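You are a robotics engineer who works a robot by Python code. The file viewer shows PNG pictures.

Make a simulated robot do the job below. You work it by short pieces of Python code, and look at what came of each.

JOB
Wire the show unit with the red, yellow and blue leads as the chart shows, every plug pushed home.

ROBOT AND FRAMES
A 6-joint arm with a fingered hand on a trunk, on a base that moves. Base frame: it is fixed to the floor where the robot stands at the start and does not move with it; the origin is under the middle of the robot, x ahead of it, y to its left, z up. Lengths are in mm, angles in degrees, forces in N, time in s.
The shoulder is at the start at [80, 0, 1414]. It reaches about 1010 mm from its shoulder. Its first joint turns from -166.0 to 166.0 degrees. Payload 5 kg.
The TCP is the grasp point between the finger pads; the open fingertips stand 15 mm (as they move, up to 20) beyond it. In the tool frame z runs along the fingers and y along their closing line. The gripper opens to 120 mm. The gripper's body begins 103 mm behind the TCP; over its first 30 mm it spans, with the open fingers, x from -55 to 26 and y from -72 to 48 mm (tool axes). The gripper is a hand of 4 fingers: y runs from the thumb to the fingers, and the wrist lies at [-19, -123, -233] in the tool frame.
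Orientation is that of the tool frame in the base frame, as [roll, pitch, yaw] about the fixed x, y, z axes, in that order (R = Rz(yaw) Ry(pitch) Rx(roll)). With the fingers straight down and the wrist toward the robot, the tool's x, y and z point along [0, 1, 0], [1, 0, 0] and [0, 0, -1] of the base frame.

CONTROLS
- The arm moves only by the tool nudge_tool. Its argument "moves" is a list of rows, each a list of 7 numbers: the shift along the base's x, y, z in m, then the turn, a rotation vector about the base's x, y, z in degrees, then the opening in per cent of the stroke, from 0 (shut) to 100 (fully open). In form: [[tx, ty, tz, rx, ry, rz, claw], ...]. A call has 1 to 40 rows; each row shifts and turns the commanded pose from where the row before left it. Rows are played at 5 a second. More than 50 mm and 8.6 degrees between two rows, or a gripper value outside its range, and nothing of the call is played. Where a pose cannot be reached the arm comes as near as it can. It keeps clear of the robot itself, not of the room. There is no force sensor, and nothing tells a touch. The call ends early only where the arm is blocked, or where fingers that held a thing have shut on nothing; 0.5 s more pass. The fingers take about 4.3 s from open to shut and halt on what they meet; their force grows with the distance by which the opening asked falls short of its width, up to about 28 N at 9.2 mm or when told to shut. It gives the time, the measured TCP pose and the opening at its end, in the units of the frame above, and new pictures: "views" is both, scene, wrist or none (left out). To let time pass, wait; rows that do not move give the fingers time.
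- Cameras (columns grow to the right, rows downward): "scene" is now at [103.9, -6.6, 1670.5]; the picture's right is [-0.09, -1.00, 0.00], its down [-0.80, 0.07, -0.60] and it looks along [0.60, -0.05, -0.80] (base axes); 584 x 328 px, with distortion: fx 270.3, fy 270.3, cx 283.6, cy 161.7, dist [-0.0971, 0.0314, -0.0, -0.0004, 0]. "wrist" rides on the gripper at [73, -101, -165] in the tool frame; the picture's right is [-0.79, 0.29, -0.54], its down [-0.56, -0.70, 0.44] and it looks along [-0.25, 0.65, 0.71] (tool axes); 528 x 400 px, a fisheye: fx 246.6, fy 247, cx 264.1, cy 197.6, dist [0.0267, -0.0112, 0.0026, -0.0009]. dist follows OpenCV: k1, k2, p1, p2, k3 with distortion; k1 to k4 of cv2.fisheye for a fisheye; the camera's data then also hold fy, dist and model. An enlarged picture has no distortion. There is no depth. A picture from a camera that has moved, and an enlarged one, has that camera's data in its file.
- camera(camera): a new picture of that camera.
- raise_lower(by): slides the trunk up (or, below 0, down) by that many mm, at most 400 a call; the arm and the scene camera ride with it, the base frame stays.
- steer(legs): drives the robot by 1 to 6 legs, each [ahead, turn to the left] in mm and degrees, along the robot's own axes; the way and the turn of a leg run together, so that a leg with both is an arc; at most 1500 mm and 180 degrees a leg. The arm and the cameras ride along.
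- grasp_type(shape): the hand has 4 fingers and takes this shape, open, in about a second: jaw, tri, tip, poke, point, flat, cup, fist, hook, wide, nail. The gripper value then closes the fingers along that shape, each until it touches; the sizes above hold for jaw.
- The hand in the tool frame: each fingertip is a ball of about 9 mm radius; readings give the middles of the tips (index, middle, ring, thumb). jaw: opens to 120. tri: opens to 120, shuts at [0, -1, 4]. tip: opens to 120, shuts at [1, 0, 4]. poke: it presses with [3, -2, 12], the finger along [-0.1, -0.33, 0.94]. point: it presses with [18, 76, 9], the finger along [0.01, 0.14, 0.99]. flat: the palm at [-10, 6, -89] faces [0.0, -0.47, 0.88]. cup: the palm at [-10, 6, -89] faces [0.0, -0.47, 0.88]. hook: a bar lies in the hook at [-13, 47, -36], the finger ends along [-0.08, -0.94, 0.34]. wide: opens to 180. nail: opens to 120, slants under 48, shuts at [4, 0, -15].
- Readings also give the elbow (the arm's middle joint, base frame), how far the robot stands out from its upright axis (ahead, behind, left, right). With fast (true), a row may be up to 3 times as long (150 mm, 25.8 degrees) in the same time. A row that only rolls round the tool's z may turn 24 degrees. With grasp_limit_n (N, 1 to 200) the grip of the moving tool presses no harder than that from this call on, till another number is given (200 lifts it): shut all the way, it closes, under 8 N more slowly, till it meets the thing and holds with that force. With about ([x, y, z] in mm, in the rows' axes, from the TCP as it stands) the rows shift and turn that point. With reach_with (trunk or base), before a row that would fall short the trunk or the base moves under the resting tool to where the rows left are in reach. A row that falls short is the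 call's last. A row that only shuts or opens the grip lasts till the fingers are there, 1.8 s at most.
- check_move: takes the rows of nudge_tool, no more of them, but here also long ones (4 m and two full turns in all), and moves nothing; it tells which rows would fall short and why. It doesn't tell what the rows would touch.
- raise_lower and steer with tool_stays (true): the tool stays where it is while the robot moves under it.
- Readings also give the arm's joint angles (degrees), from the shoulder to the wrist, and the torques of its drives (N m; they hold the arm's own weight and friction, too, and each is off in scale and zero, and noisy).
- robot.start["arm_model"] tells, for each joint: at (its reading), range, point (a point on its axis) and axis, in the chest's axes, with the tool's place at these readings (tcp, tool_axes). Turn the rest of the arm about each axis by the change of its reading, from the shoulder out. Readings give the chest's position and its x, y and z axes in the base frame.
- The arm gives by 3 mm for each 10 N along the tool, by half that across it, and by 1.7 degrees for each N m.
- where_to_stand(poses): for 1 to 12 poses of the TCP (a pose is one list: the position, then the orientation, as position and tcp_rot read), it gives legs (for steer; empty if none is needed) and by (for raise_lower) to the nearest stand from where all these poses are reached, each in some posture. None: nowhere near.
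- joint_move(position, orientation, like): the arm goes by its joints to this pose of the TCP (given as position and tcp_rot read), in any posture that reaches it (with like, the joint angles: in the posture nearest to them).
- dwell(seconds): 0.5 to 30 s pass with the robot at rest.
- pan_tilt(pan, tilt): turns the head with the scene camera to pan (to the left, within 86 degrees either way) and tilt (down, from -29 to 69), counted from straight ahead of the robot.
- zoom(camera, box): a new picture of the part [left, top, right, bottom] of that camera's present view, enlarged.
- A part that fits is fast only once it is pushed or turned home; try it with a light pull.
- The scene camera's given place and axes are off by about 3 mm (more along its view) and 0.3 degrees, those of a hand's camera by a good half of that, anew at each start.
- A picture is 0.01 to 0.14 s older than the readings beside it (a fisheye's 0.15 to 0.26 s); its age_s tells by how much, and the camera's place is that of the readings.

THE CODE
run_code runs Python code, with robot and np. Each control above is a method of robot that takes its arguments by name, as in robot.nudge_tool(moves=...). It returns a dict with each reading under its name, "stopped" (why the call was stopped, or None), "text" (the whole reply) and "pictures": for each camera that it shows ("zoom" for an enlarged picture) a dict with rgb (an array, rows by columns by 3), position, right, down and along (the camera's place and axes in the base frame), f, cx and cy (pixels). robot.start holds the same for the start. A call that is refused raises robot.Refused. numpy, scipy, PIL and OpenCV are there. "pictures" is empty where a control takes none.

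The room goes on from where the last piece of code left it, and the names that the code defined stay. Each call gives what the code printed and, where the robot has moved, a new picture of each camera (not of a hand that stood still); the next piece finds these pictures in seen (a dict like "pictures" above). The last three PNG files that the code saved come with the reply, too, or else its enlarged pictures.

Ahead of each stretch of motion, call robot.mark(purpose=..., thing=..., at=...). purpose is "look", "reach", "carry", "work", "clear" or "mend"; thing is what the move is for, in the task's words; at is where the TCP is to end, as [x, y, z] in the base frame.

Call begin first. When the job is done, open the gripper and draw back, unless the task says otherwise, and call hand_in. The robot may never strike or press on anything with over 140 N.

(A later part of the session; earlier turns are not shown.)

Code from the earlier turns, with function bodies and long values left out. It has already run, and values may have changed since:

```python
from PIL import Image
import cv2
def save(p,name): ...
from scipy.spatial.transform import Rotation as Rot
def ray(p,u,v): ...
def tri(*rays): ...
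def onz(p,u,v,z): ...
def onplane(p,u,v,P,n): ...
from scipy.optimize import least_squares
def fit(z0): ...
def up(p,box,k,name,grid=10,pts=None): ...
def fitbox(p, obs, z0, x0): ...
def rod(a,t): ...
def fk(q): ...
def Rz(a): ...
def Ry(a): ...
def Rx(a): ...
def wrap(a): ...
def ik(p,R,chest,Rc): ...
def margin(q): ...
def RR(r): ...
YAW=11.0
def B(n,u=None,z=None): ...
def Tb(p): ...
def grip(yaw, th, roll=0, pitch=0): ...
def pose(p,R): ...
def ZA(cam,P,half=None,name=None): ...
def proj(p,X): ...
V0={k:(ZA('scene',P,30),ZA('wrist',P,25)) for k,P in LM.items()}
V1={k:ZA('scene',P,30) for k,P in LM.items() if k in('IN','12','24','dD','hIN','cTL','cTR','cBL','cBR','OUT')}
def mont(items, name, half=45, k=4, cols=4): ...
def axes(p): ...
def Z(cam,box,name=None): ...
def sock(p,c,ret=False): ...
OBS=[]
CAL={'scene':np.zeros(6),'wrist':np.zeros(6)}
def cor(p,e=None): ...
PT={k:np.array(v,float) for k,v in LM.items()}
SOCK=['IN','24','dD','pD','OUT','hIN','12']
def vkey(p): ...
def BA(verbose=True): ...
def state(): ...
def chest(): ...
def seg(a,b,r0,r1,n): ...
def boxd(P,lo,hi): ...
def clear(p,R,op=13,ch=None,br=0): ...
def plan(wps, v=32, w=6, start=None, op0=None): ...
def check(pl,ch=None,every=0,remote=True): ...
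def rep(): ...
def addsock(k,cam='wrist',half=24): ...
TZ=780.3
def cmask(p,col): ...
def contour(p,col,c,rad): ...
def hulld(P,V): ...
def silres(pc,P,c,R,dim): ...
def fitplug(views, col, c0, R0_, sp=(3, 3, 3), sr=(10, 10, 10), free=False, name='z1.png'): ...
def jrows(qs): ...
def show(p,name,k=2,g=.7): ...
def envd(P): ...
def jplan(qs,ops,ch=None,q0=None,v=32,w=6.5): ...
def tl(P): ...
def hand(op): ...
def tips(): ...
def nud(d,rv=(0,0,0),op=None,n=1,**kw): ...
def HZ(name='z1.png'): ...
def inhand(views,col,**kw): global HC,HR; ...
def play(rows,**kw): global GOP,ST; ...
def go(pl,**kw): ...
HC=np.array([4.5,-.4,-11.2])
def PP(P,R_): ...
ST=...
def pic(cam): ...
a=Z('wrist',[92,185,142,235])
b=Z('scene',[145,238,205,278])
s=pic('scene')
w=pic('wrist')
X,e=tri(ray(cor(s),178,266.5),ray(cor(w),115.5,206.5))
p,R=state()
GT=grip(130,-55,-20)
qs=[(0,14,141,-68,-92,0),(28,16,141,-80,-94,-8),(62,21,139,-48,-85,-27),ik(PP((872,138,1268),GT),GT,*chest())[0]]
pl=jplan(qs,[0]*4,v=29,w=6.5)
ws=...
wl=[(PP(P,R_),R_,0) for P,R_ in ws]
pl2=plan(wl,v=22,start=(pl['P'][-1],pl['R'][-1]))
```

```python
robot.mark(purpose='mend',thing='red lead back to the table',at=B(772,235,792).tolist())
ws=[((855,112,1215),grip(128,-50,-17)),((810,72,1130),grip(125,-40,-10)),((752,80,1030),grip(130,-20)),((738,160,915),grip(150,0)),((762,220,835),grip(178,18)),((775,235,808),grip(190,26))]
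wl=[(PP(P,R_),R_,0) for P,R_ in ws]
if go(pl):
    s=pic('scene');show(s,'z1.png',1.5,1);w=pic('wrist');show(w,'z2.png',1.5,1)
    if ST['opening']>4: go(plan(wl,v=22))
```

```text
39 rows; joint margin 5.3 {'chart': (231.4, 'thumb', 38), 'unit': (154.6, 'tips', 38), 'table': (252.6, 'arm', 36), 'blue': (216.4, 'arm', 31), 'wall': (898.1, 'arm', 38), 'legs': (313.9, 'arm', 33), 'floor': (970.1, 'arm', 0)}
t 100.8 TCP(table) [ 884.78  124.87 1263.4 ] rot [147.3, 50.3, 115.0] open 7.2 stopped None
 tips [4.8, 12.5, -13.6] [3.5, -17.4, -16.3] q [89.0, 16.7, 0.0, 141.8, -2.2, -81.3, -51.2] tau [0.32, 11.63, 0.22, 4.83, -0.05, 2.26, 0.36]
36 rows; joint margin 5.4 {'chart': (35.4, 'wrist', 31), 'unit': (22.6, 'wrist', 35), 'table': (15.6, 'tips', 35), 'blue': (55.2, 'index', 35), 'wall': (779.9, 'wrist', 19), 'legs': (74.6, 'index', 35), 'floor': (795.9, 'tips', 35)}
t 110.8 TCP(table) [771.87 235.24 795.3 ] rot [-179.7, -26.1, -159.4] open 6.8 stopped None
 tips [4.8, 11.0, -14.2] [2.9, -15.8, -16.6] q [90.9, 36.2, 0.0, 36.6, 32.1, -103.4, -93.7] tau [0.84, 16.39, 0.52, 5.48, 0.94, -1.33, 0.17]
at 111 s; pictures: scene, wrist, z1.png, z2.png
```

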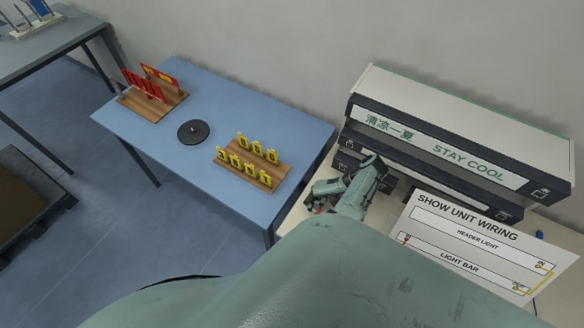

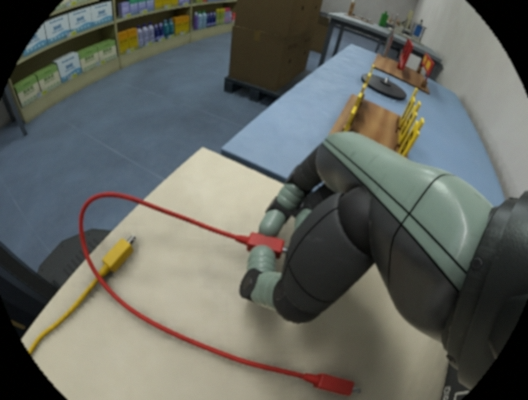

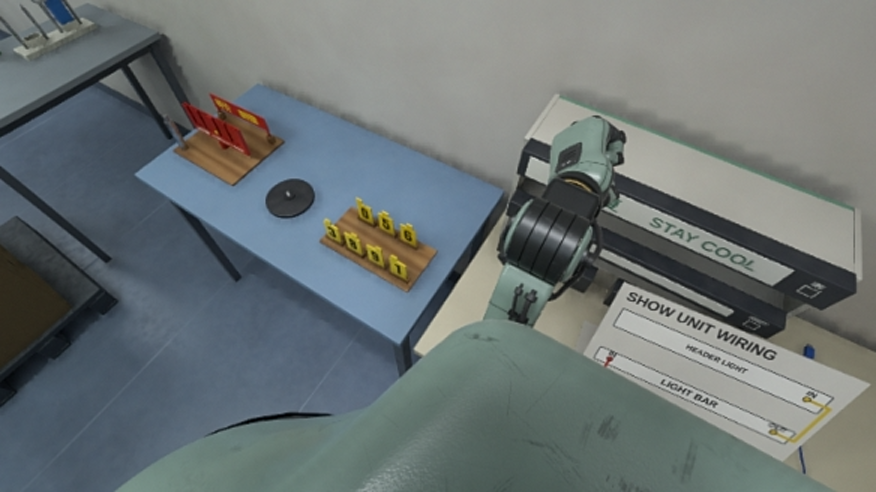

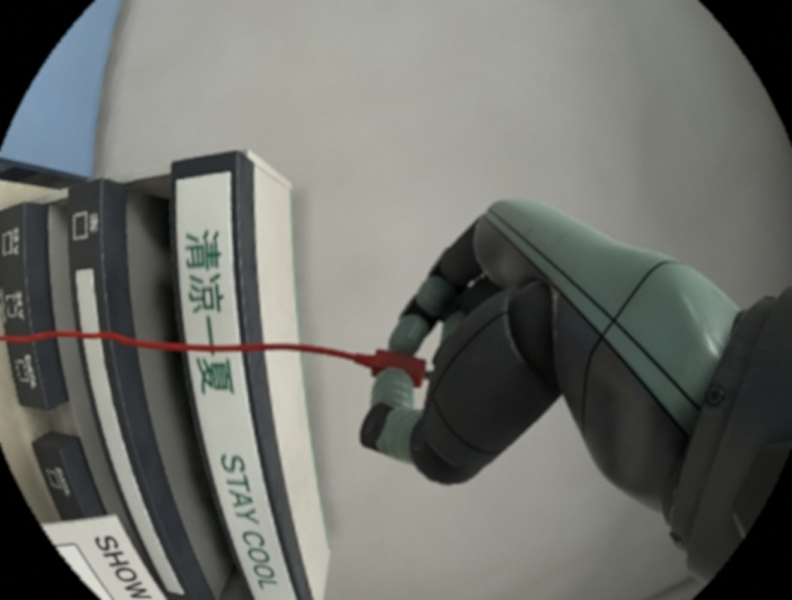

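```python
w=pic('wrist');Pb=onz(cor(w),335,385,TZ+6);print(Tb(Pb))
wb=ZA('wrist',Pb,35);show(wb,'z2.png',1.5)
robot.mark(purpose='mend',thing='red lead back to the table',at=B(775,235,781).tolist())
R_=grip(188,25)
go(plan([(PP((779,233,793.5),R_),R_,0)],v=8));print(tips())
h5=HZ()
```

```text
[870.34 163.44 786.3 ]
5 rows; joint margin 12.0 {'chart': (79.5, 'wrist', 4), 'unit': (22.5, 'wrist', 0), 'table': (1.1, 'tips', 4), 'blue': (55.3, 'index', 0), 'wall': (875.8, 'wrist', 4), 'legs': (68.4, 'index', 4), 'floor': (781.4, 'tips', 4)}
t 112.6 TCP(table) [774.82 234.16 779.2 ] rot [179.5, -24.9, -160.4] open 6.7 stopped None
 tips [5.1, 11.7, -14.1] [3.8, -16.9, -15.5] q [91.7, 37.9, 0.0, 30.6, 32.5, -98.5, -96.5] tau [-0.3, 16.6, 0.48, 4.94, 0.82, -1.17, 0.08]
[[774.42 245.81 794.23]
 [780.35 217.77 794.72]]
at 113 s; pictures: scene, wrist, z2.png, z1.png
```

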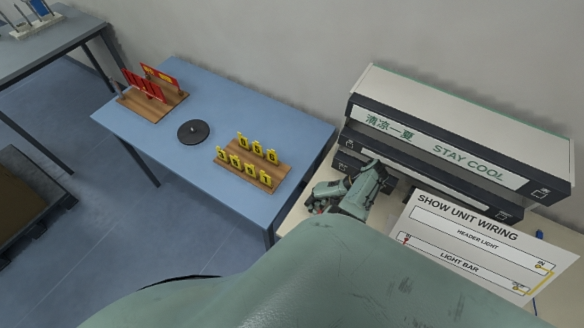

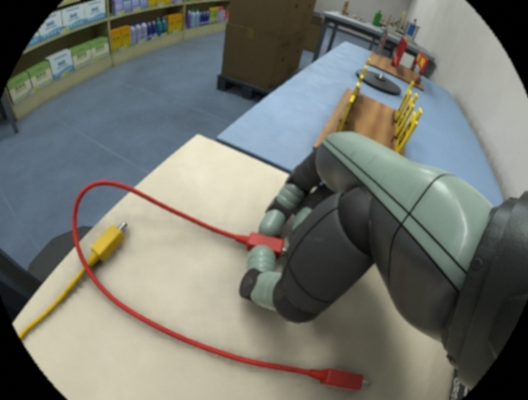

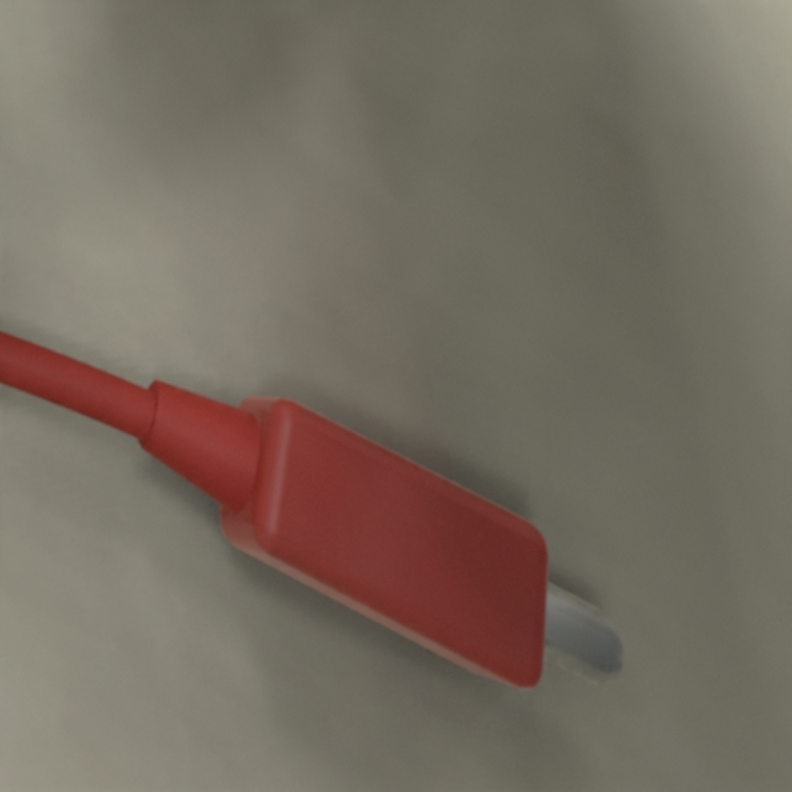

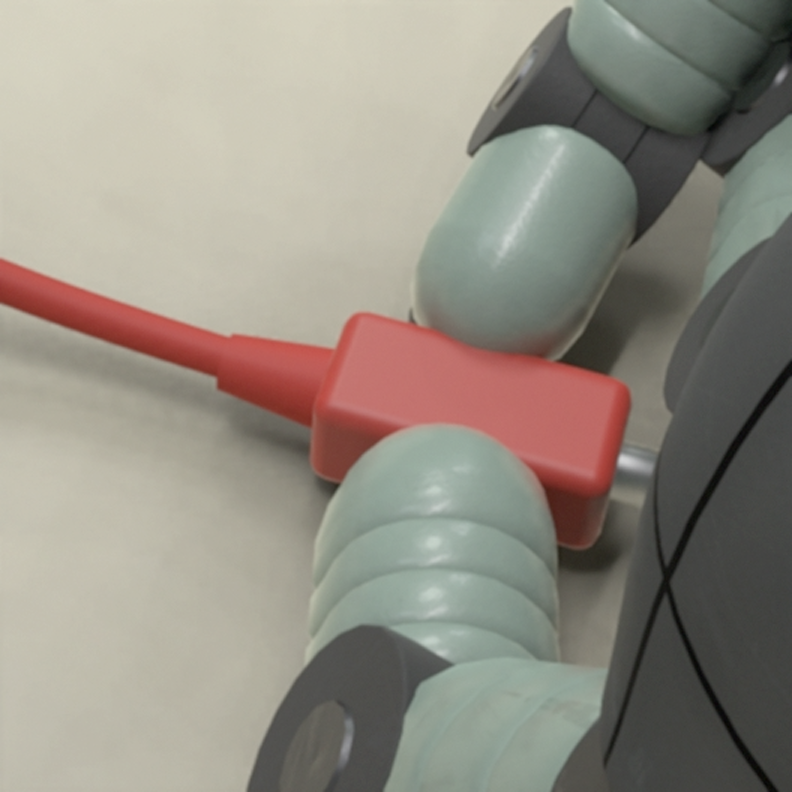

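```python
robot.mark(purpose='clear',thing='red lead',at=state()[0].tolist())
play([[0,0,-.001,0,0,0,0],[0,0,0,0,0,0,20],[0,0,0,0,0,0,20]]);print(tips())
h5=HZ();wb=ZA('wrist',Pb,35);show(wb,'z2.png',1.5)
```

```text
t 114.3 TCP(table) [774.07 233.49 776.5 ] rot [179.5, -24.9, -160.3] open 24.9 stopped None
 tips [3.8, 21.6, -15.4] [2.4, -21.9, -17.2] q [91.7, 38.2, 0.0, 29.7, 32.5, -98.1, -96.8] tau [0.58, 16.9, 0.52, 5.21, 0.9, -1.21, 0.16]
[[773.91 255.18 792.24]
 [782.34 212.45 792.94]]
at 114 s; pictures: scene, wrist, z1.png, z2.png
```

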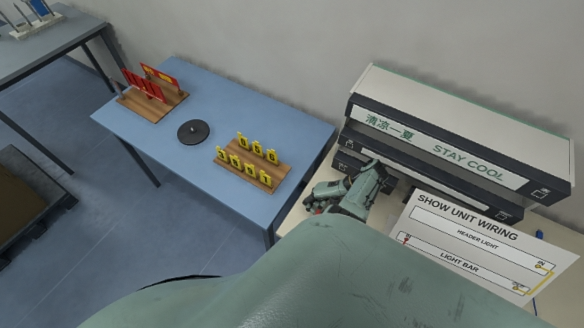

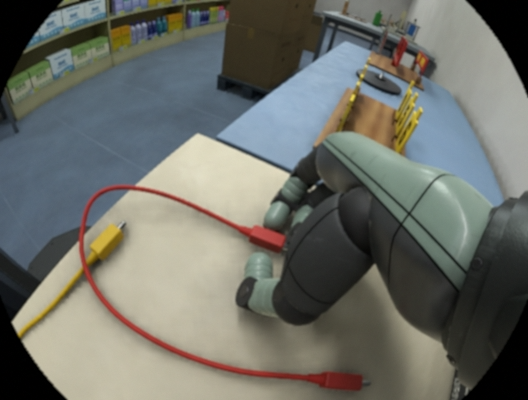

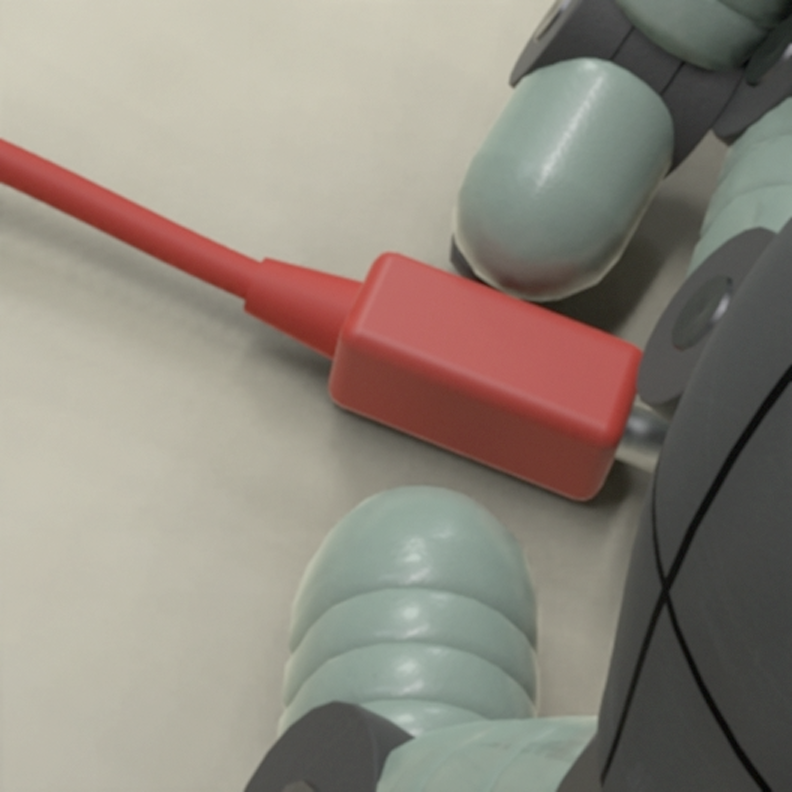

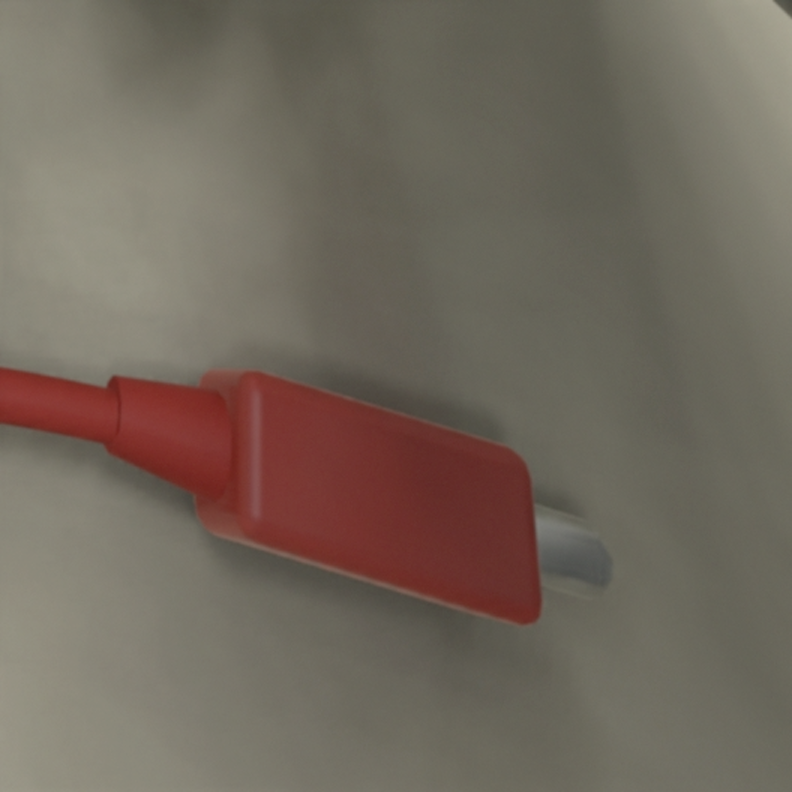

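```python
def cmask(p,col):
    im=cv2.GaussianBlur(np.asarray(p['rgb']).astype(np.float32),(0,0),.6);im=cv2.resize(im,None,fx=3,fy=3,interpolation=cv2.INTER_CUBIC)
    r_,g_,b_=im[...,0],im[...,1],im[...,2];s=r_+g_+b_+10
    f={'r':((r_-g_)/s>.15),'y':((g_-b_)/s>.17),'b':((b_-r_)/s>.14)}[col]
    return f.astype(np.uint8)
def ontable(p_,col,back,tip,k=1.5,name='z1.png',usetip=True):
    pc=cor(p_);b_=onz(pc,back[0]/k,back[1]/k,TZ+6.2);t_=onz(pc,tip[0]/k,tip[1]/k,TZ+6.2);d=(t_-b_);d/=np.linalg.norm(d)
    return fitplug([(p_,(tip[0]/k,tip[1]/k) if usetip else None)],col,b_+d*13.8,Rz(np.degrees(np.arctan2(d[1],d[0]))),sp=(3,3,.6),sr=(2,1.5,8),name=name)[:2]
TZ=780.6
cB,RB=ontable(wb,'r',(215,448),(610,562))
cA,RA=ontable(h5,'r',(355,320),(665,435),name='z2.png',usetip=False)
def yawof(Rp): return np.degrees(np.arctan2(Rp[1,0],Rp[0,0]))-YAW
PIN=np.array([3.6,-1.2,-15.5])
def pickpose(c,Rp,th=26,back=4.5,h=11.0,roll=0):
    G_=grip(yawof(Rp),th,roll);P=c-Rp[:,0]*back;P[2]=TZ+h
    return P-G_@PIN,G_
pg,G=pickpose(cB,RB)
p,R=state()
pl=plan([(p+B(-2,0,22),grip(186,24),20),(B(795,235,840),grip(150,15),20),(B(840,200,845),grip(85,15),20),(pg+[0,0,25],G,20)],v=25,w=7);check(pl,every=3)
```

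```text
d [ 0.59  0.09 -0.06  1.33 -0.08 -0.57] sd [0.52 0.05 0.59 0.44 1.45 0.14] dim [27.6  12.81 11.8   2.08  9.2 ] shift [-0. -0.] cost 3.8
centre [868.9  160.24 786.74] tip [891.33 165.29 786.77] roll,pitch,yaw [ 1.33 -0.07 12.68]
d [-0.32 -1.1   0.71 -1.89 -2.62 -2.76] sd [0.08 0.23 0.36 1.62 1.01 0.68] dim [27.6  12.81 11.8   2.08  9.2 ] shift [-0.  0.] cost 33.3
centre [776.09 238.03 787.51] tip [798.98 239.93 788.58] roll,pitch,yaw [-1.83 -2.67  4.76]
0 [773. 233. 785.] [  92.   35.   37.   33. -101.  -94.] (74.9, 'wrist') (29.3, 'wrist')
3 [777. 234. 821.] [  94.   25.   63.   38. -105.  -79.] (44.8, 'wrist') (64.8, 'wrist')
6 [792. 235. 839.] [ 97.  16.  81.  40. -96. -62.] (49.7, 'wrist') (105.0, 'palm')
9 [806. 230. 842.] [ 97.  10.  90.  37. -85. -46.] (75.8, 'wrist') (95.3, 'curl')
12 [822. 218. 844.] [ 97.   5.  96.  29. -75. -27.] (106.3, 'flange') (90.6, 'curl')
15 [835. 205. 845.] [ 94.   2. 100.  17. -67.  -4.] (109.2, 'palm') (78.7, 'index')
18 [846. 193. 843.] [ 90.  -0. 102.   4. -61.  19.] (101.9, 'palm') (72.2, 'index')
21 [855. 182. 834.] [ 85.  -1. 100. -13. -59.  47.] (90.3, 'palm') (74.2, 'index')
24 [863. 171. 820.] [ 80.   0.  95. -29. -63.  78.] (86.1, 'palm') (85.0, 'index')
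27 [868. 160. 803.] [ 76.   4.  87. -39. -70. 104.] (91.1, 'palm') (100.0, 'index')
28 [868. 159. 801.] [ 75.   4.  86. -40. -71. 107.] (92.3, 'palm') (101.4, 'index')
29 rows; joint margin 9.3 {'chart': (39.8, 'wrist', 4), 'unit': (29.3, 'wrist', 0), 'table': (7.3, 'tips', 0), 'blue': (54.8, 'index', 1), 'wall': (836.6, 'wrist', 8), 'legs': (69.7, 'tips', 0), 'floor': (787.9, 'tips', 0)}
every row is in reach
fingertips at the last pose, as now bent (base frame): [[827.0, 301.0, 816.0], [788.0, 312.0, 846.0], [765.0, 306.0, 846.0], [808.0, 341.0, 818.0]]
at 114 s; pictures: scene, wrist, z1.png, z2.png
```

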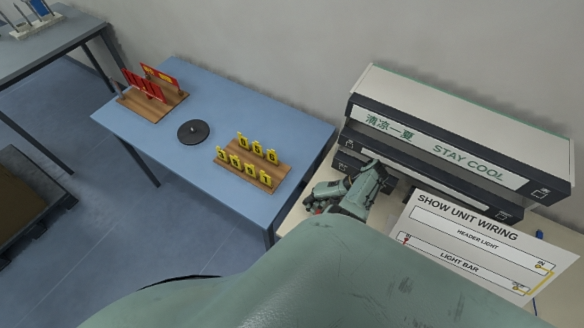

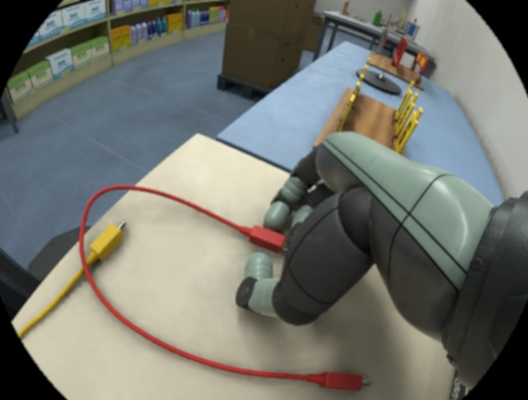

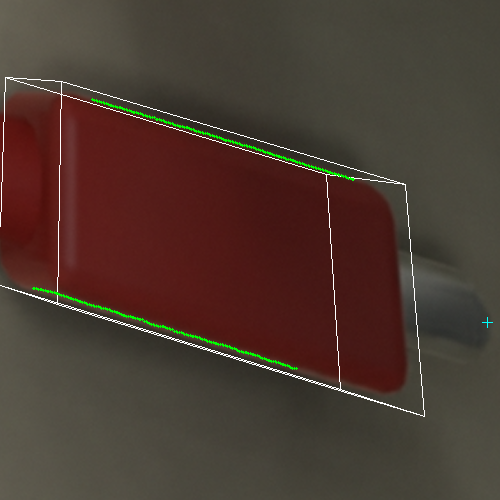

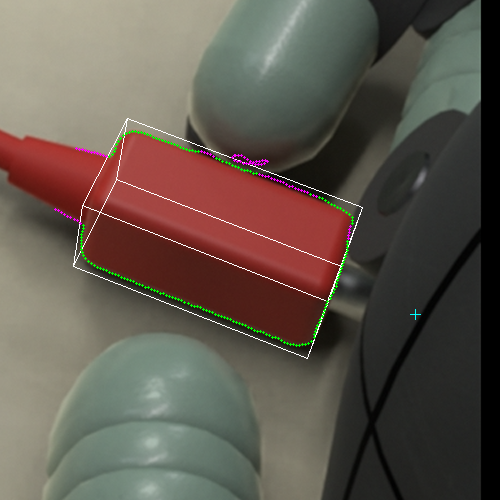

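```python
def recenter(p_,c0,sc=9,N=500):
    pc=cor(p_);u,v=proj(pc,c0)[0];o,d=ray(p_,u,v);rt=np.cross(p_['down'],d);rt/=np.linalg.norm(rt);dn=np.cross(d,rt)
    q=dict(p_);q.update(right=rt,down=dn,along=d,f=sc*np.linalg.norm(c0-pc['position']),cx=N/2,cy=N/2)
    K=lambda p:np.array([[p['f'],0,p['cx']],[0,p['f'],p['cy']],[0,0,1.]])
    H=K(q)@np.linalg.inv(axes(q))@axes(p_)@np.linalg.inv(K(p_))
    q['rgb']=cv2.warpPerspective(np.asarray(p_['rgb']).astype(np.uint8),H,(N,N),flags=cv2.INTER_CUBIC);q['H']=H
    return q
_fitplug=fitplug
def fitplug(views,col,c0,R0_,**kw):
    vs=[]
    for p_,tp in views:
        q=recenter(p_,c0,7)
        if tp is not None: t=q['H']@np.r_[tp,1];tp=t[:2]/t[2]
        vs.append((q,tp))
    return _fitplug(vs,col,c0,R0_,**kw)
robot.mark(purpose='reach',thing='red lead, plug for 24 V',at=pg.tolist())
play(pl)
a=ZA('wrist',cB+RB[:,0]*5,40);show(a,'z1.png',1.5)
c,Rp,_=fitplug([(a,None),(wb,(610/1.5,562/1.5))],'r',cB,RB,sp=(3,3,2),sr=(2,1.5,8),name='z2.png')
it=[addsock(k,half=28) for k in('24','dD')];mont(it,'z3.png',half=150,k=2,cols=2)
```

```text
t 120.4 TCP(table) [867.91 159.12 799.3 ] rot [-179.5, -26.2, 23.3] open 25.0 stopped None
 tips [3.8, 21.6, -15.4] [2.4, -21.9, -17.2] q [75.3, 4.5, 0.0, 86.3, -39.8, -70.8, 107.1] tau [-0.19, 10.0, 0.47, 7.32, -0.96, 0.54, 0.05]
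d [ 2.64 -2.15 -1.86  0.34 -2.17 -0.2 ] sd [0.1  0.34 0.57 0.92 0.48 0.19] dim [27.6  12.81 11.8   2.08  9.2 ] shift [0.   0.01 1.75 1.94] cost 116.6
centre [871.93 158.77 784.83] tip [894.37 163.71 785.73] roll,pitch,yaw [ 1.68 -2.24 12.42]
24 [276.63 271.78] [297.46 249.79]
dD [278.85 277.8 ] [300.45 269.27]
at 120 s; pictures: scene, wrist, z1.png, z2.png, z3.png
```

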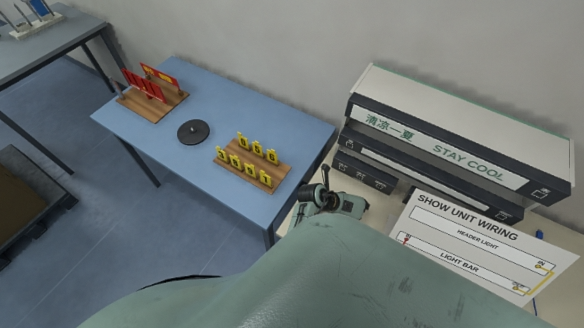

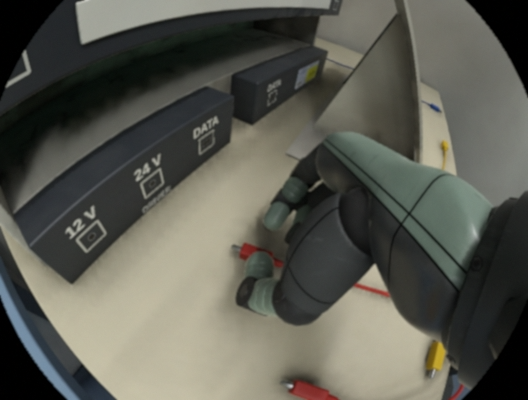

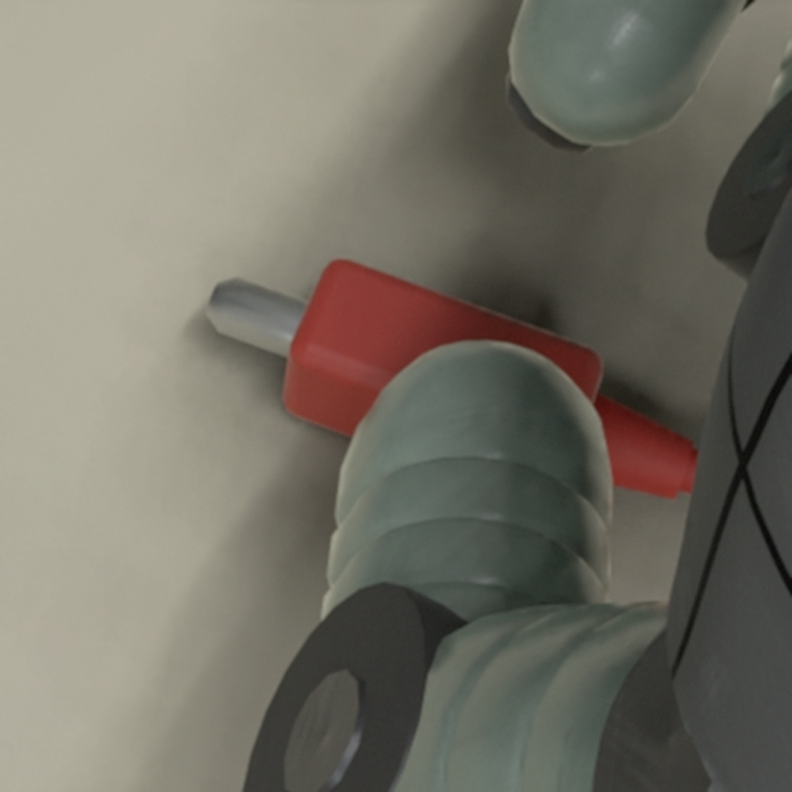

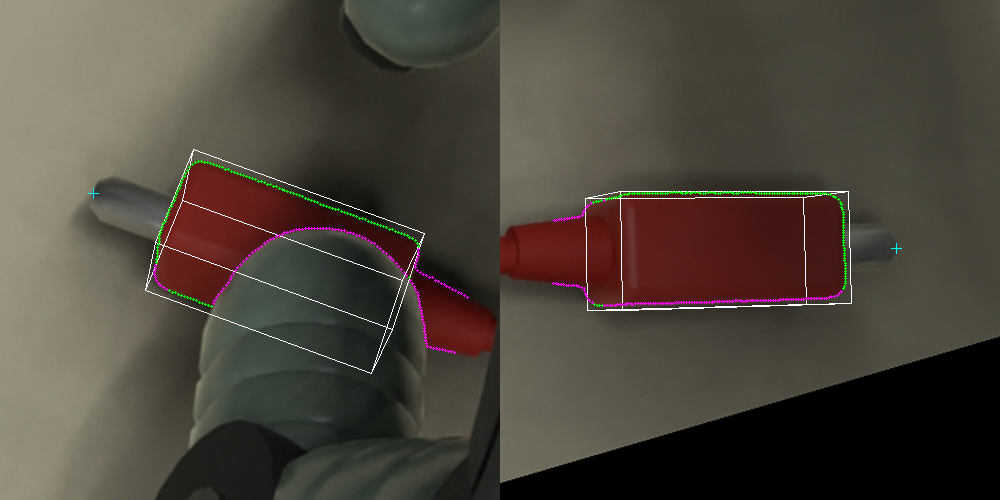

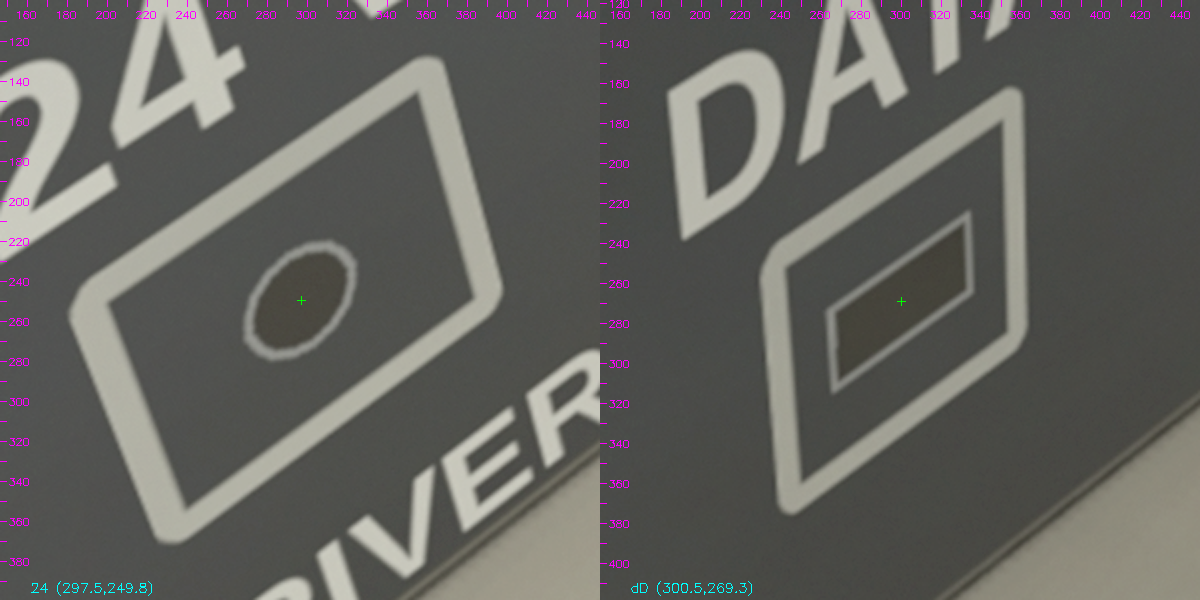

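```python
wB2=a
it=[addsock('pD',half=24)]
PT['12']=PT['24']+(PT['24']-PT['dD']);it.append(addsock('12',half=30))
for k in('24','dD','IN','hIN','OUT','12'): it.append(addsock(k,'scene',half=30))
for p_ in (V0['12'][0],V0['12'][1],V1['12']):
    m=sock(p_,proj(cor(p_),PT['12'])[0]);OBS.append(('12',p_,m))
c1,_,_=fitplug([(wB2,(209/1.5,300/1.5))],'r',cB+RB[:,0]*2.5,RB,sp=(3,3,.3),sr=(1,1,8),name='z2.png')
c2,_,_=fitplug([(wb,None)],'r',cB,RB,sp=(3,3,.3),sr=(1,1,8),name='z3.png')
PT['rB']=c1;OBS.append(('rB',wB2,proj(cor(wB2),c1)[0]));OBS.append(('rB',wb,proj(cor(wb),c2)[0]))
FY=BA()
g=Z('wrist',[270,0,460,190]);show(g,'z1.png',2)
```

```text
pD [269.5  272.27] [292.95 278.55]
12 [292.08 251.29] [343.15 198.11]
24 [299.27 167.31] [295.74 164.94]
dD [303.41 168.89] [299.66 166.67]
IN [298.24 170.76] [294.05 168.28]
hIN [316.37 172.93] [311.46 170.59]
OUT [305.07 171.49] [299.96 168.92]
12 [300.7  169.43] [308.65 173.12]
d [-0.14 -1.07  0.   -0.55 -0.04 -1.43] sd [0.07 0.17 0.27 0.97 0.73 0.45] dim [27.6  12.81 11.8   2.08  9.2 ] shift [-0.  0.] cost 52.3
centre [871.44 159.72 786.72] tip [893.99 164.2  786.76] roll,pitch,yaw [ 0.78 -0.09 11.25]
d [-0.26 -0.39 -0.02 -0.18  0.02 -0.37] sd [0.18 0.08 0.29 0.8  0.95 0.24] dim [27.6  12.81 11.8   2.08  9.2 ] shift [ 0. -0.] cost 48.8
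centre [868.73 159.8  786.72] tip [891.2  164.71 786.73] roll,pitch,yaw [ 1.15 -0.04 12.31]
12 [985.37 241.42 810.57] sd [0.58 0.49 1.14] err [0.53 0.6  0.84 0.6  0.54]
24 [983.97 166.78 810.2 ] sd [0.51 0.51 1.11] err [0.08 0.08 0.15 0.24 0.17 0.02]
IN [985.12 241.74 957.51] sd [0.7  0.54 1.08] err [0.28 0.17 0.26 0.08 0.13]
OUT [ 976.71 -267.89  957.67] sd [0.85 0.8  1.12] err [0.4  0.21]
cBL [722.97  -0.32 783.21] sd [0.76 0.5  1.77] err [0.27 0.13 0.08]
cBR [ 749.25 -419.73  783.23] sd [1.15 0.92 1.78] err [0.14 0.12]
cTL [ 872.44    9.11 1043.83] sd [0.87 0.56 1.2 ] err [0.26 0.07 0.35]
cTR [ 898.45 -410.23 1043.86] sd [1.16 0.89 1.23] err [0.31 0.24]
dD [982.34  86.79 809.84] sd [0.47 0.52 1.11] err [0.3  0.55 0.56 0.43 0.17 0.25 0.4 ]
hIN [ 977.2  -268.18 1104.66] sd [1.15 0.77 1.3 ] err [0.27 0.25 0.19 0.12]
pD [979.17 -63.1  809.24] sd [0.57 0.82 1.13] err [0.78 0.77]
rB [871.8  158.74 779.95] sd [0.45 0.34 1.61] err [0.05 0.04]
rtip [688.13 101.27 787.62] sd [1.14 0.76 2.65] err [0.23 0.23 0.14]
ytip [667.97 188.64 785.88] sd [0.61 0.81 1.7 ] err [0.66 0.25 0.16]
cal {'scene': array([ 0.3 ,  0.73, -0.41,  0.07, -0.15,  0.07]), 'wrist': array([-0.82,  1.81,  2.  ,  0.07, -0.08,  0.15])} yaw 10.028314768588121 cost 60.64112382808157
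at 120 s; pictures: z2.png, z3.png, z1.png
```

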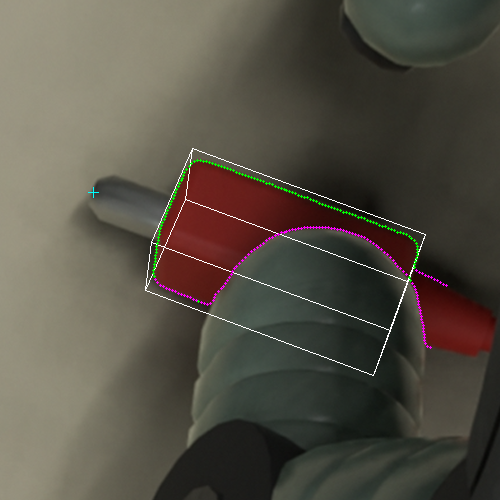

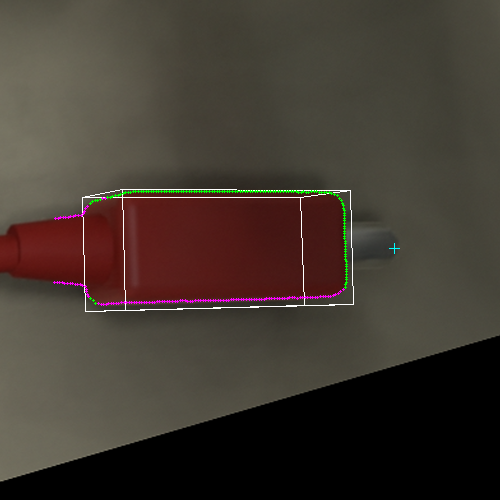

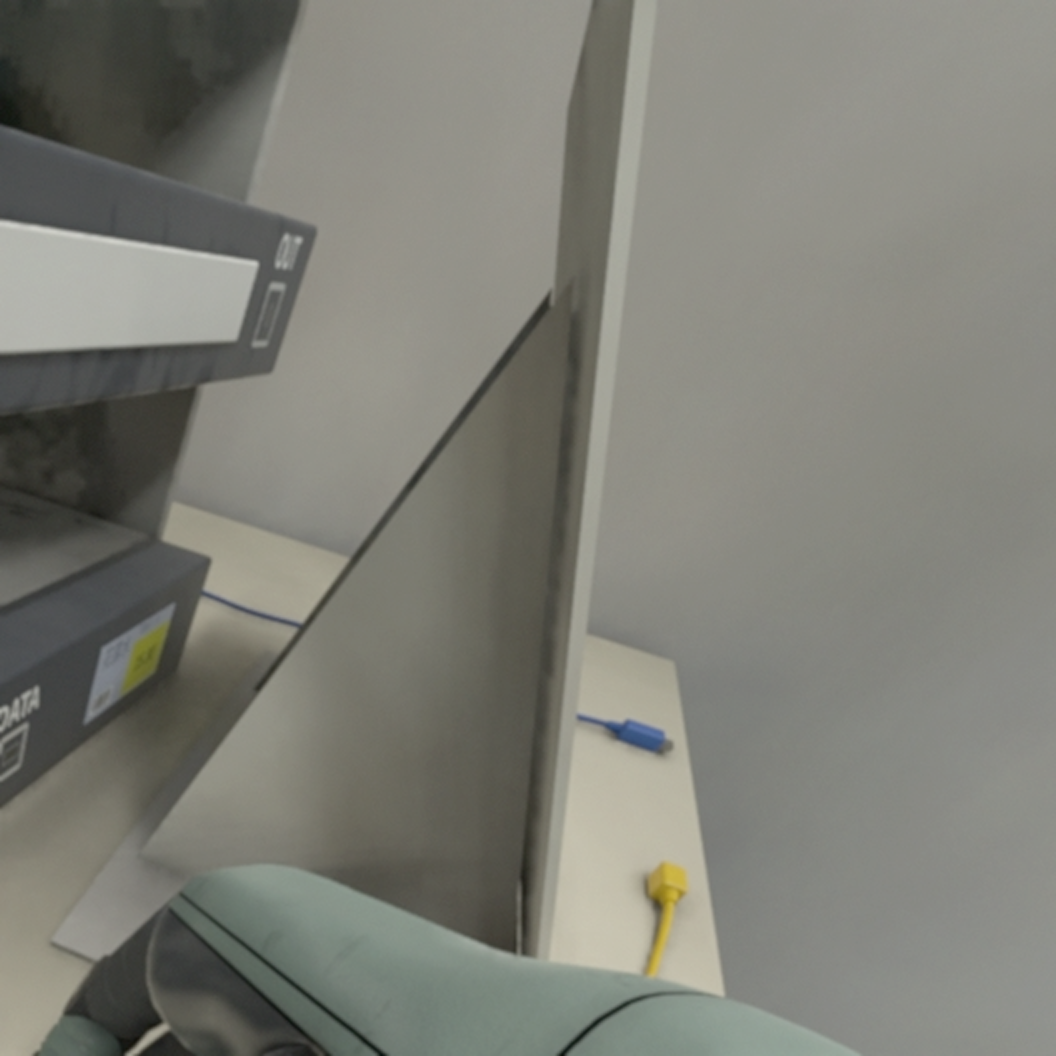

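```python
OBS=[o for o in OBS if o[0]!='rB']
FY=BA()
gc=cor(g);wprop=g
o=PT['cBL'];ex=PT['cBR']-o;ex/=np.linalg.norm(ex);ey=PT['cTL']-o;ey/=np.linalg.norm(ey);ez=np.cross(ex,ey)
fb=np.cross([0,0,1],ex)
def CH(P): return np.array([(P-o)@ex,(P-o)@fb,P[2]])
for nm,P in [('foot corner',onz(gc,52/2,943/2,783.5)),('prop BL',onz(gc,143/2,857/2,783.5)),('prop BR',onz(gc,256/2,690/2,783.5)),('prop TL',onplane(gc,575/2,283/2,o-3*ez,ez)),('yel2',onz(gc,667/2,880/2,786.5))]: print(nm,Tb(P),CH(P))
for q in [(256,690),(400,500),(550,295),(575,283),(143,857),(200,780)]:
    for x_ in (60,84,105,210): print(q,x_,CH(onplane(gc,q[0]/2,q[1]/2,o+ex*x_,ex)),end=' ')
    print()
a=Z('wrist',[275,80,365,170]);show(a,'z1.png',2,1);b=Z('wrist',[340,0,440,100]);show(b,'z2.png',2,1)
```

```text
12 [985.14 241.48 810.63] sd [0.6  0.49 1.14] err [0.52 0.58 0.79 0.59 0.53]
24 [983.71 166.76 810.28] sd [0.54 0.51 1.11] err [0.08 0.1  0.15 0.22 0.16 0.04]
IN [984.87 241.69 957.68] sd [0.72 0.55 1.09] err [0.29 0.18 0.24 0.07 0.14]
OUT [ 976.39 -268.    957.84] sd [0.88 0.81 1.13] err [0.4  0.23]
cBL [722.6   -0.39 783.36] sd [0.8  0.51 1.77] err [0.26 0.13 0.09]
cBR [ 748.87 -419.87  783.38] sd [1.17 0.93 1.78] err [0.15 0.12]
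cTL [ 872.14    9.   1044.06] sd [0.9  0.57 1.21] err [0.25 0.09 0.36]
cTR [ 898.09 -410.36 1044.08] sd [1.18 0.9  1.24] err [0.3  0.23]
dD [982.05  86.71 809.95] sd [0.51 0.53 1.11] err [0.31 0.53 0.57 0.45 0.17 0.26 0.41]
hIN [ 976.93 -268.34 1104.82] sd [1.16 0.78 1.3 ] err [0.26 0.24 0.2  0.1 ]
pD [978.85 -63.28 809.35] sd [0.6  0.84 1.14] err [0.8  0.78]
rtip [687.82 101.15 787.73] sd [1.16 0.77 2.66] err [0.23 0.21 0.12]
ytip [667.67 188.63 785.91] sd [0.65 0.81 1.7 ] err [0.68 0.26 0.17]
cal {'scene': array([ 0.48,  0.75, -0.93,  0.06, -0.16,  0.08]), 'wrist': array([-0.48,  1.9 ,  1.59,  0.06, -0.1 ,  0.15])} yaw 10.01995269336944 cost 59.703704600564734
foot corner [910.19  17.75 783.5 ] [ -6.38 188.36 783.5 ]
prop BL [902.96 -67.34 783.5 ] [ 78.09 175.82 783.5 ]
prop BR [ 914.86 -309.91  783.5 ] [320.93 172.54 783.5 ]
prop TL [843.77 -54.88 981.83] [ 61.97 117.52 981.83]
yel2 [ 662.93 -240.41  786.5 ] [235.82 -74.56 786.5 ]
(256, 690) 60 [ 60.   153.84 872.96] (256, 690) 84 [ 84.   155.56 864.74] (256, 690) 105 [105.   157.06 857.54] (256, 690) 210 [210.   164.59 821.53] 
(400, 500) 60 [ 60.   134.74 934.02] (400, 500) 84 [ 84.   134.97 930.54] (400, 500) 105 [105.   135.18 927.5 ] (400, 500) 210 [210.   136.2  912.28] 
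(550, 295) 60 [ 60.   121.76 979.1 ] (550, 295) 84 [ 84.   120.98 979.13] (550, 295) 105 [105.   120.3  979.15] (550, 295) 210 [210.   116.91 979.28] 
(575, 283) 60 [ 60.   117.61 981.81] (575, 283) 84 [ 84.   116.51 982.05] (575, 283) 105 [105.   115.55 982.26] (575, 283) 210 [210.   110.75 983.31] 
(143, 857) 60 [ 60.   173.37 794.32] (143, 857) 84 [ 84.   176.61 779.97] (143, 857) 105 [105.   179.45 767.41] (143, 857) 210 [210.   193.62 704.64] 
(200, 780) 60 [ 60.   161.51 835.27] (200, 780) 84 [ 84.   163.83 824.11] (200, 780) 105 [105.   165.86 814.35] (200, 780) 210 [210.   176.   765.51]
at 120 s; pictures: z1.png, z2.png
```

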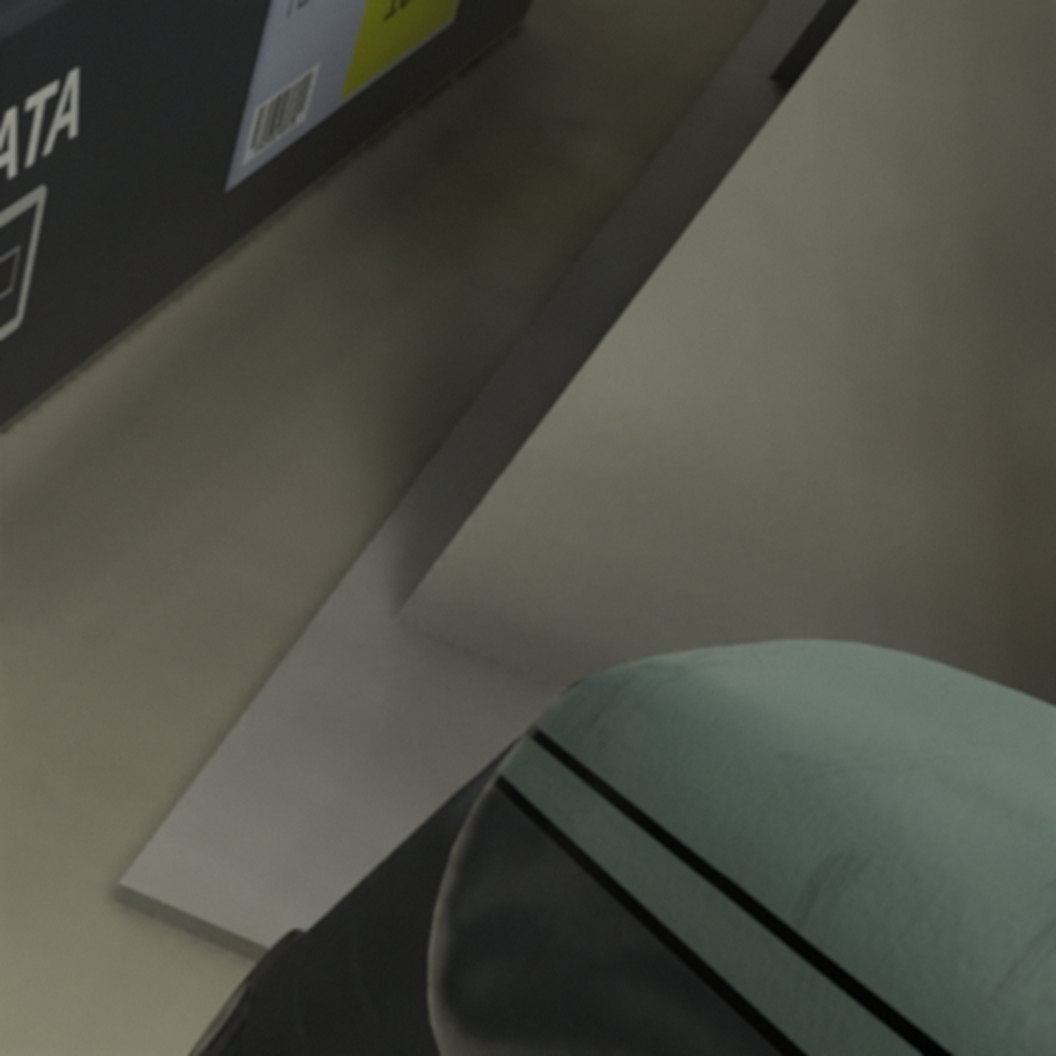

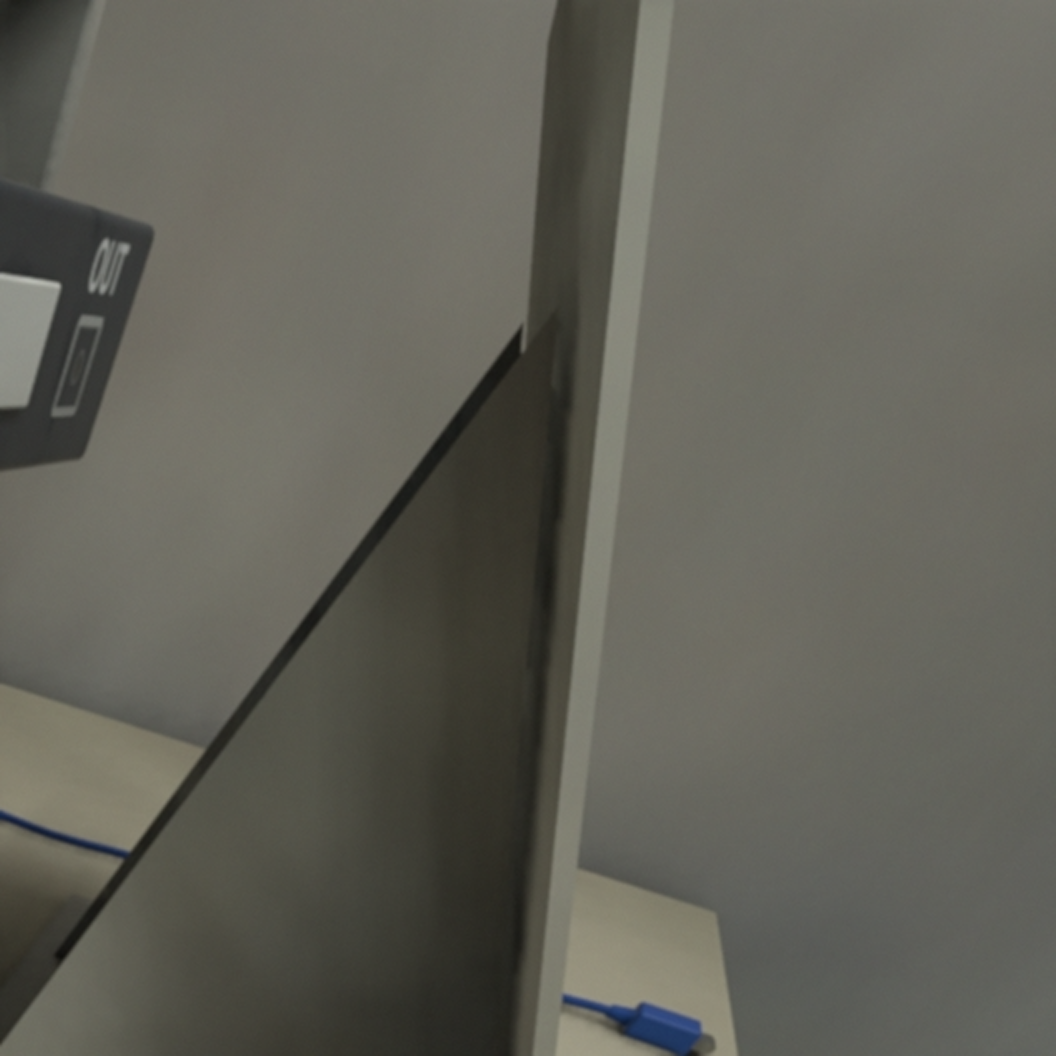

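```python
VS={'scene':[.7,.7,.7,.06,.06,.06],'wrist':[.7,.7,.7,.2,.2,.2]}
def BA(verbose=True):
    global VOFF
    names=sorted(set(o[0] for o in OBS));rs=[ray(p,*m) for _,p,m in OBS]
    vs=sorted(set(vkey(o[1]) for o in OBS));vi=[vs.index(vkey(o[1])) for o in OBS];ni=[names.index(o[0]) for o in OBS]
    O=np.array([r_[0] for r_ in rs]);D=np.array([r_[1] for r_ in rs]);F=np.array([o[1]['F'] for o in OBS]);ci=np.array([0 if o[1]['cam']=='scene' else 1 for o in OBS])
    N=len(names);SV=np.array([VS[v[0]] for v in vs])
    def res(x):
        E=x[:12].reshape(2,6);X=x[12:12+3*N].reshape(N,3);V=x[12+3*N:-1].reshape(-1,6);yaw=x[-1]
        e=E[ci]+V[vi]
        o=O+np.einsum('nij,nj->ni',F,e[:,:3]);d=Rot.from_rotvec(np.einsum('nij,nj->ni',F,np.radians(e[:,3:]))).apply(D)
        w=X[ni]-o;res.err=np.cross(w,d);rr=res.err/(0.05+0.0002*np.linalg.norm(w,axis=1))[:,None]
        P=dict(zip(names,X));nn=Rz(yaw)[:,0];ex=[]
        for a_,b_ in (('24','dD'),('dD','pD'),('IN','OUT'),('12','24')):
            if a_ in P and b_ in P: ex+=[(P[a_]-P[b_])@nn/.1,(P[a_][2]-P[b_][2])/.1]
        ex+=[(P['IN']-P['24'])@nn/.5,(P['IN']-P['hIN'])@nn/.5,(P['cTL'][2]-P['cTR'][2])/.3,(P['cBL'][2]-P['cBR'][2])/.3]
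        return np.concatenate([rr.ravel(),E[0]/[2,2,4,.25,.25,.25],E[1]/[1.2,1.2,2.5,.15,.15,.15],(V/SV).ravel(),ex])
    x0=np.concatenate([CAL['scene'],CAL['wrist']]+[PT[k] for k in names]+[np.zeros(6*len(vs)),[10.5]])
    s=least_squares(res,x0);x=s.x;res(x);sd=np.sqrt(np.diag(np.linalg.inv(s.jac.T@s.jac)))
    CAL['scene']=x[:6];CAL['wrist']=x[6:12];VOFF=dict(zip(vs,x[12+3*N:-1].reshape(-1,6)))
    for i,k in enumerate(names):
        PT[k]=x[12+3*i:15+3*i]
        if verbose: print(k,Tb(PT[k]),'sd',sd[12+3*i:15+3*i],'err',np.linalg.norm(res.err[np.array(ni)==i],axis=1))
    print('cal',CAL,'yaw',x[-1],'cost',s.cost)
    if verbose:
        for v in vs: print(v[0],np.array(v[1:]),VOFF[v])
    return x[-1]
FY=BA()
for k,p_,m in OBS:
    if k in SOCK and p_['cam']=='wrist':
        m,C=sock(p_,m,True);pc=cor(p_,CAL['wrist']+VOFF[vkey(p_)])
        Q=np.array([(onplane(pc,*q,PT[k],Rz(FY)[:,0])-PT[k])@Rz(FY) for q in C]);print(k,round(np.linalg.norm(PT[k]-pc['position'])),np.abs(Q-Q.mean(0)).mean(0)[1:]*2)
Image.new('RGB',(8,8)).save('z1.png')
```

```text
12 [985.69 240.75 810.43] sd [1.1  0.91 1.7 ] err [0.03 0.07 0.26 0.06 0.08]
24 [984.58 165.77 810.43] sd [1.09 0.85 1.7 ] err [0.09 0.05 0.07 0.03 0.02 0.07]
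IN [985.76 240.79 957.91] sd [1.1  0.88 1.57] err [0.16 0.07 0.08 0.03 0.03]
OUT [ 978.13 -269.58  957.91] sd [1.36 1.04 1.57] err [0.09 0.07]
cBL [722.94  -1.23 784.2 ] sd [1.02 0.72 1.94] err [0.15 0.05 0.2 ]
cBR [ 749.48 -421.14  784.22] sd [1.47 1.22 1.95] err [0.1 0.1]
cTL [ 872.91    8.2  1044.71] sd [1.08 0.76 1.51] err [0.25 0.05 0.28]
cTR [ 899.1  -411.62 1044.77] sd [1.55 1.17 1.53] err [0.23 0.17]
dD [983.35  85.66 810.4 ] sd [1.09 0.83 1.7 ] err [0.1  0.16 0.11 0.08 0.09 0.04 0.03]
hIN [ 978.19 -269.64 1105.34] sd [1.36 1.03 1.5 ] err [0.06 0.09 0.11 0.04]
pD [981.09 -64.56 810.39] sd [1.15 1.01 1.7 ] err [0.08 0.06]
rtip [689.91 100.68 786.36] sd [1.25 0.81 2.43] err [0.09 0.09 0.05]
ytip [668.99 188.05 786.02] sd [0.98 0.84 1.87] err [0.29 0.09 0.04]
cal {'scene': array([ 0.6 , -0.35, -1.59,  0.04, -0.12,  0.06]), 'wrist': array([ 0.43,  0.2 ,  1.33, -0.01, -0.06,  0.  ])} yaw 10.14330125748195 cost 18.022468634108765
scene [ 104.   -7. 1670.] [-0.33  0.16  0.05 -0.01 -0.01  0.  ]
scene [ 352.  211. 1691.] [ 0.12  0.02 -0.04 -0.    0.02  0.01]
scene [ 394.  152. 1776.] [ 0.28 -0.22 -0.06  0.01 -0.01 -0.  ]
wrist [ 477.   52. 1264.] [-0.12 -0.    0.17 -0.08  0.07  0.11]
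wrist [ 477.   52. 1265.] [ 0.05  0.74 -0.19 -0.14  0.05  0.22]
wrist [ 565.  168. 1012.] [ 0.21 -0.86  0.18 -0.05  0.02  0.14]
wrist [ 611.  492. 1381.] [-0.12 -0.12 -0.08 -0.05 -0.01  0.17]
wrist [774. 411. 981.] [ 0.13  0.3   0.01  0.3  -0.24 -0.65]
IN 656 [21.69 17.61]
24 710 [21.9  17.89]
dD 691 [21.99 17.99]
hIN 572 [21.68 17.7 ]
dD 698 [22.05 18.1 ]
pD 770 [21.97 17.91]
IN 441 [21.75 17.76]
24 458 [21.8  17.78]
dD 444 [21.79 17.78]
24 241 [21.78 17.66]
dD 280 [21.84 17.7 ]
pD 389 [21.93 17.74]
12 225 [21.78 17.65]
12 736 [21.78 17.68]
at 120 s; pictures: z1.png
```

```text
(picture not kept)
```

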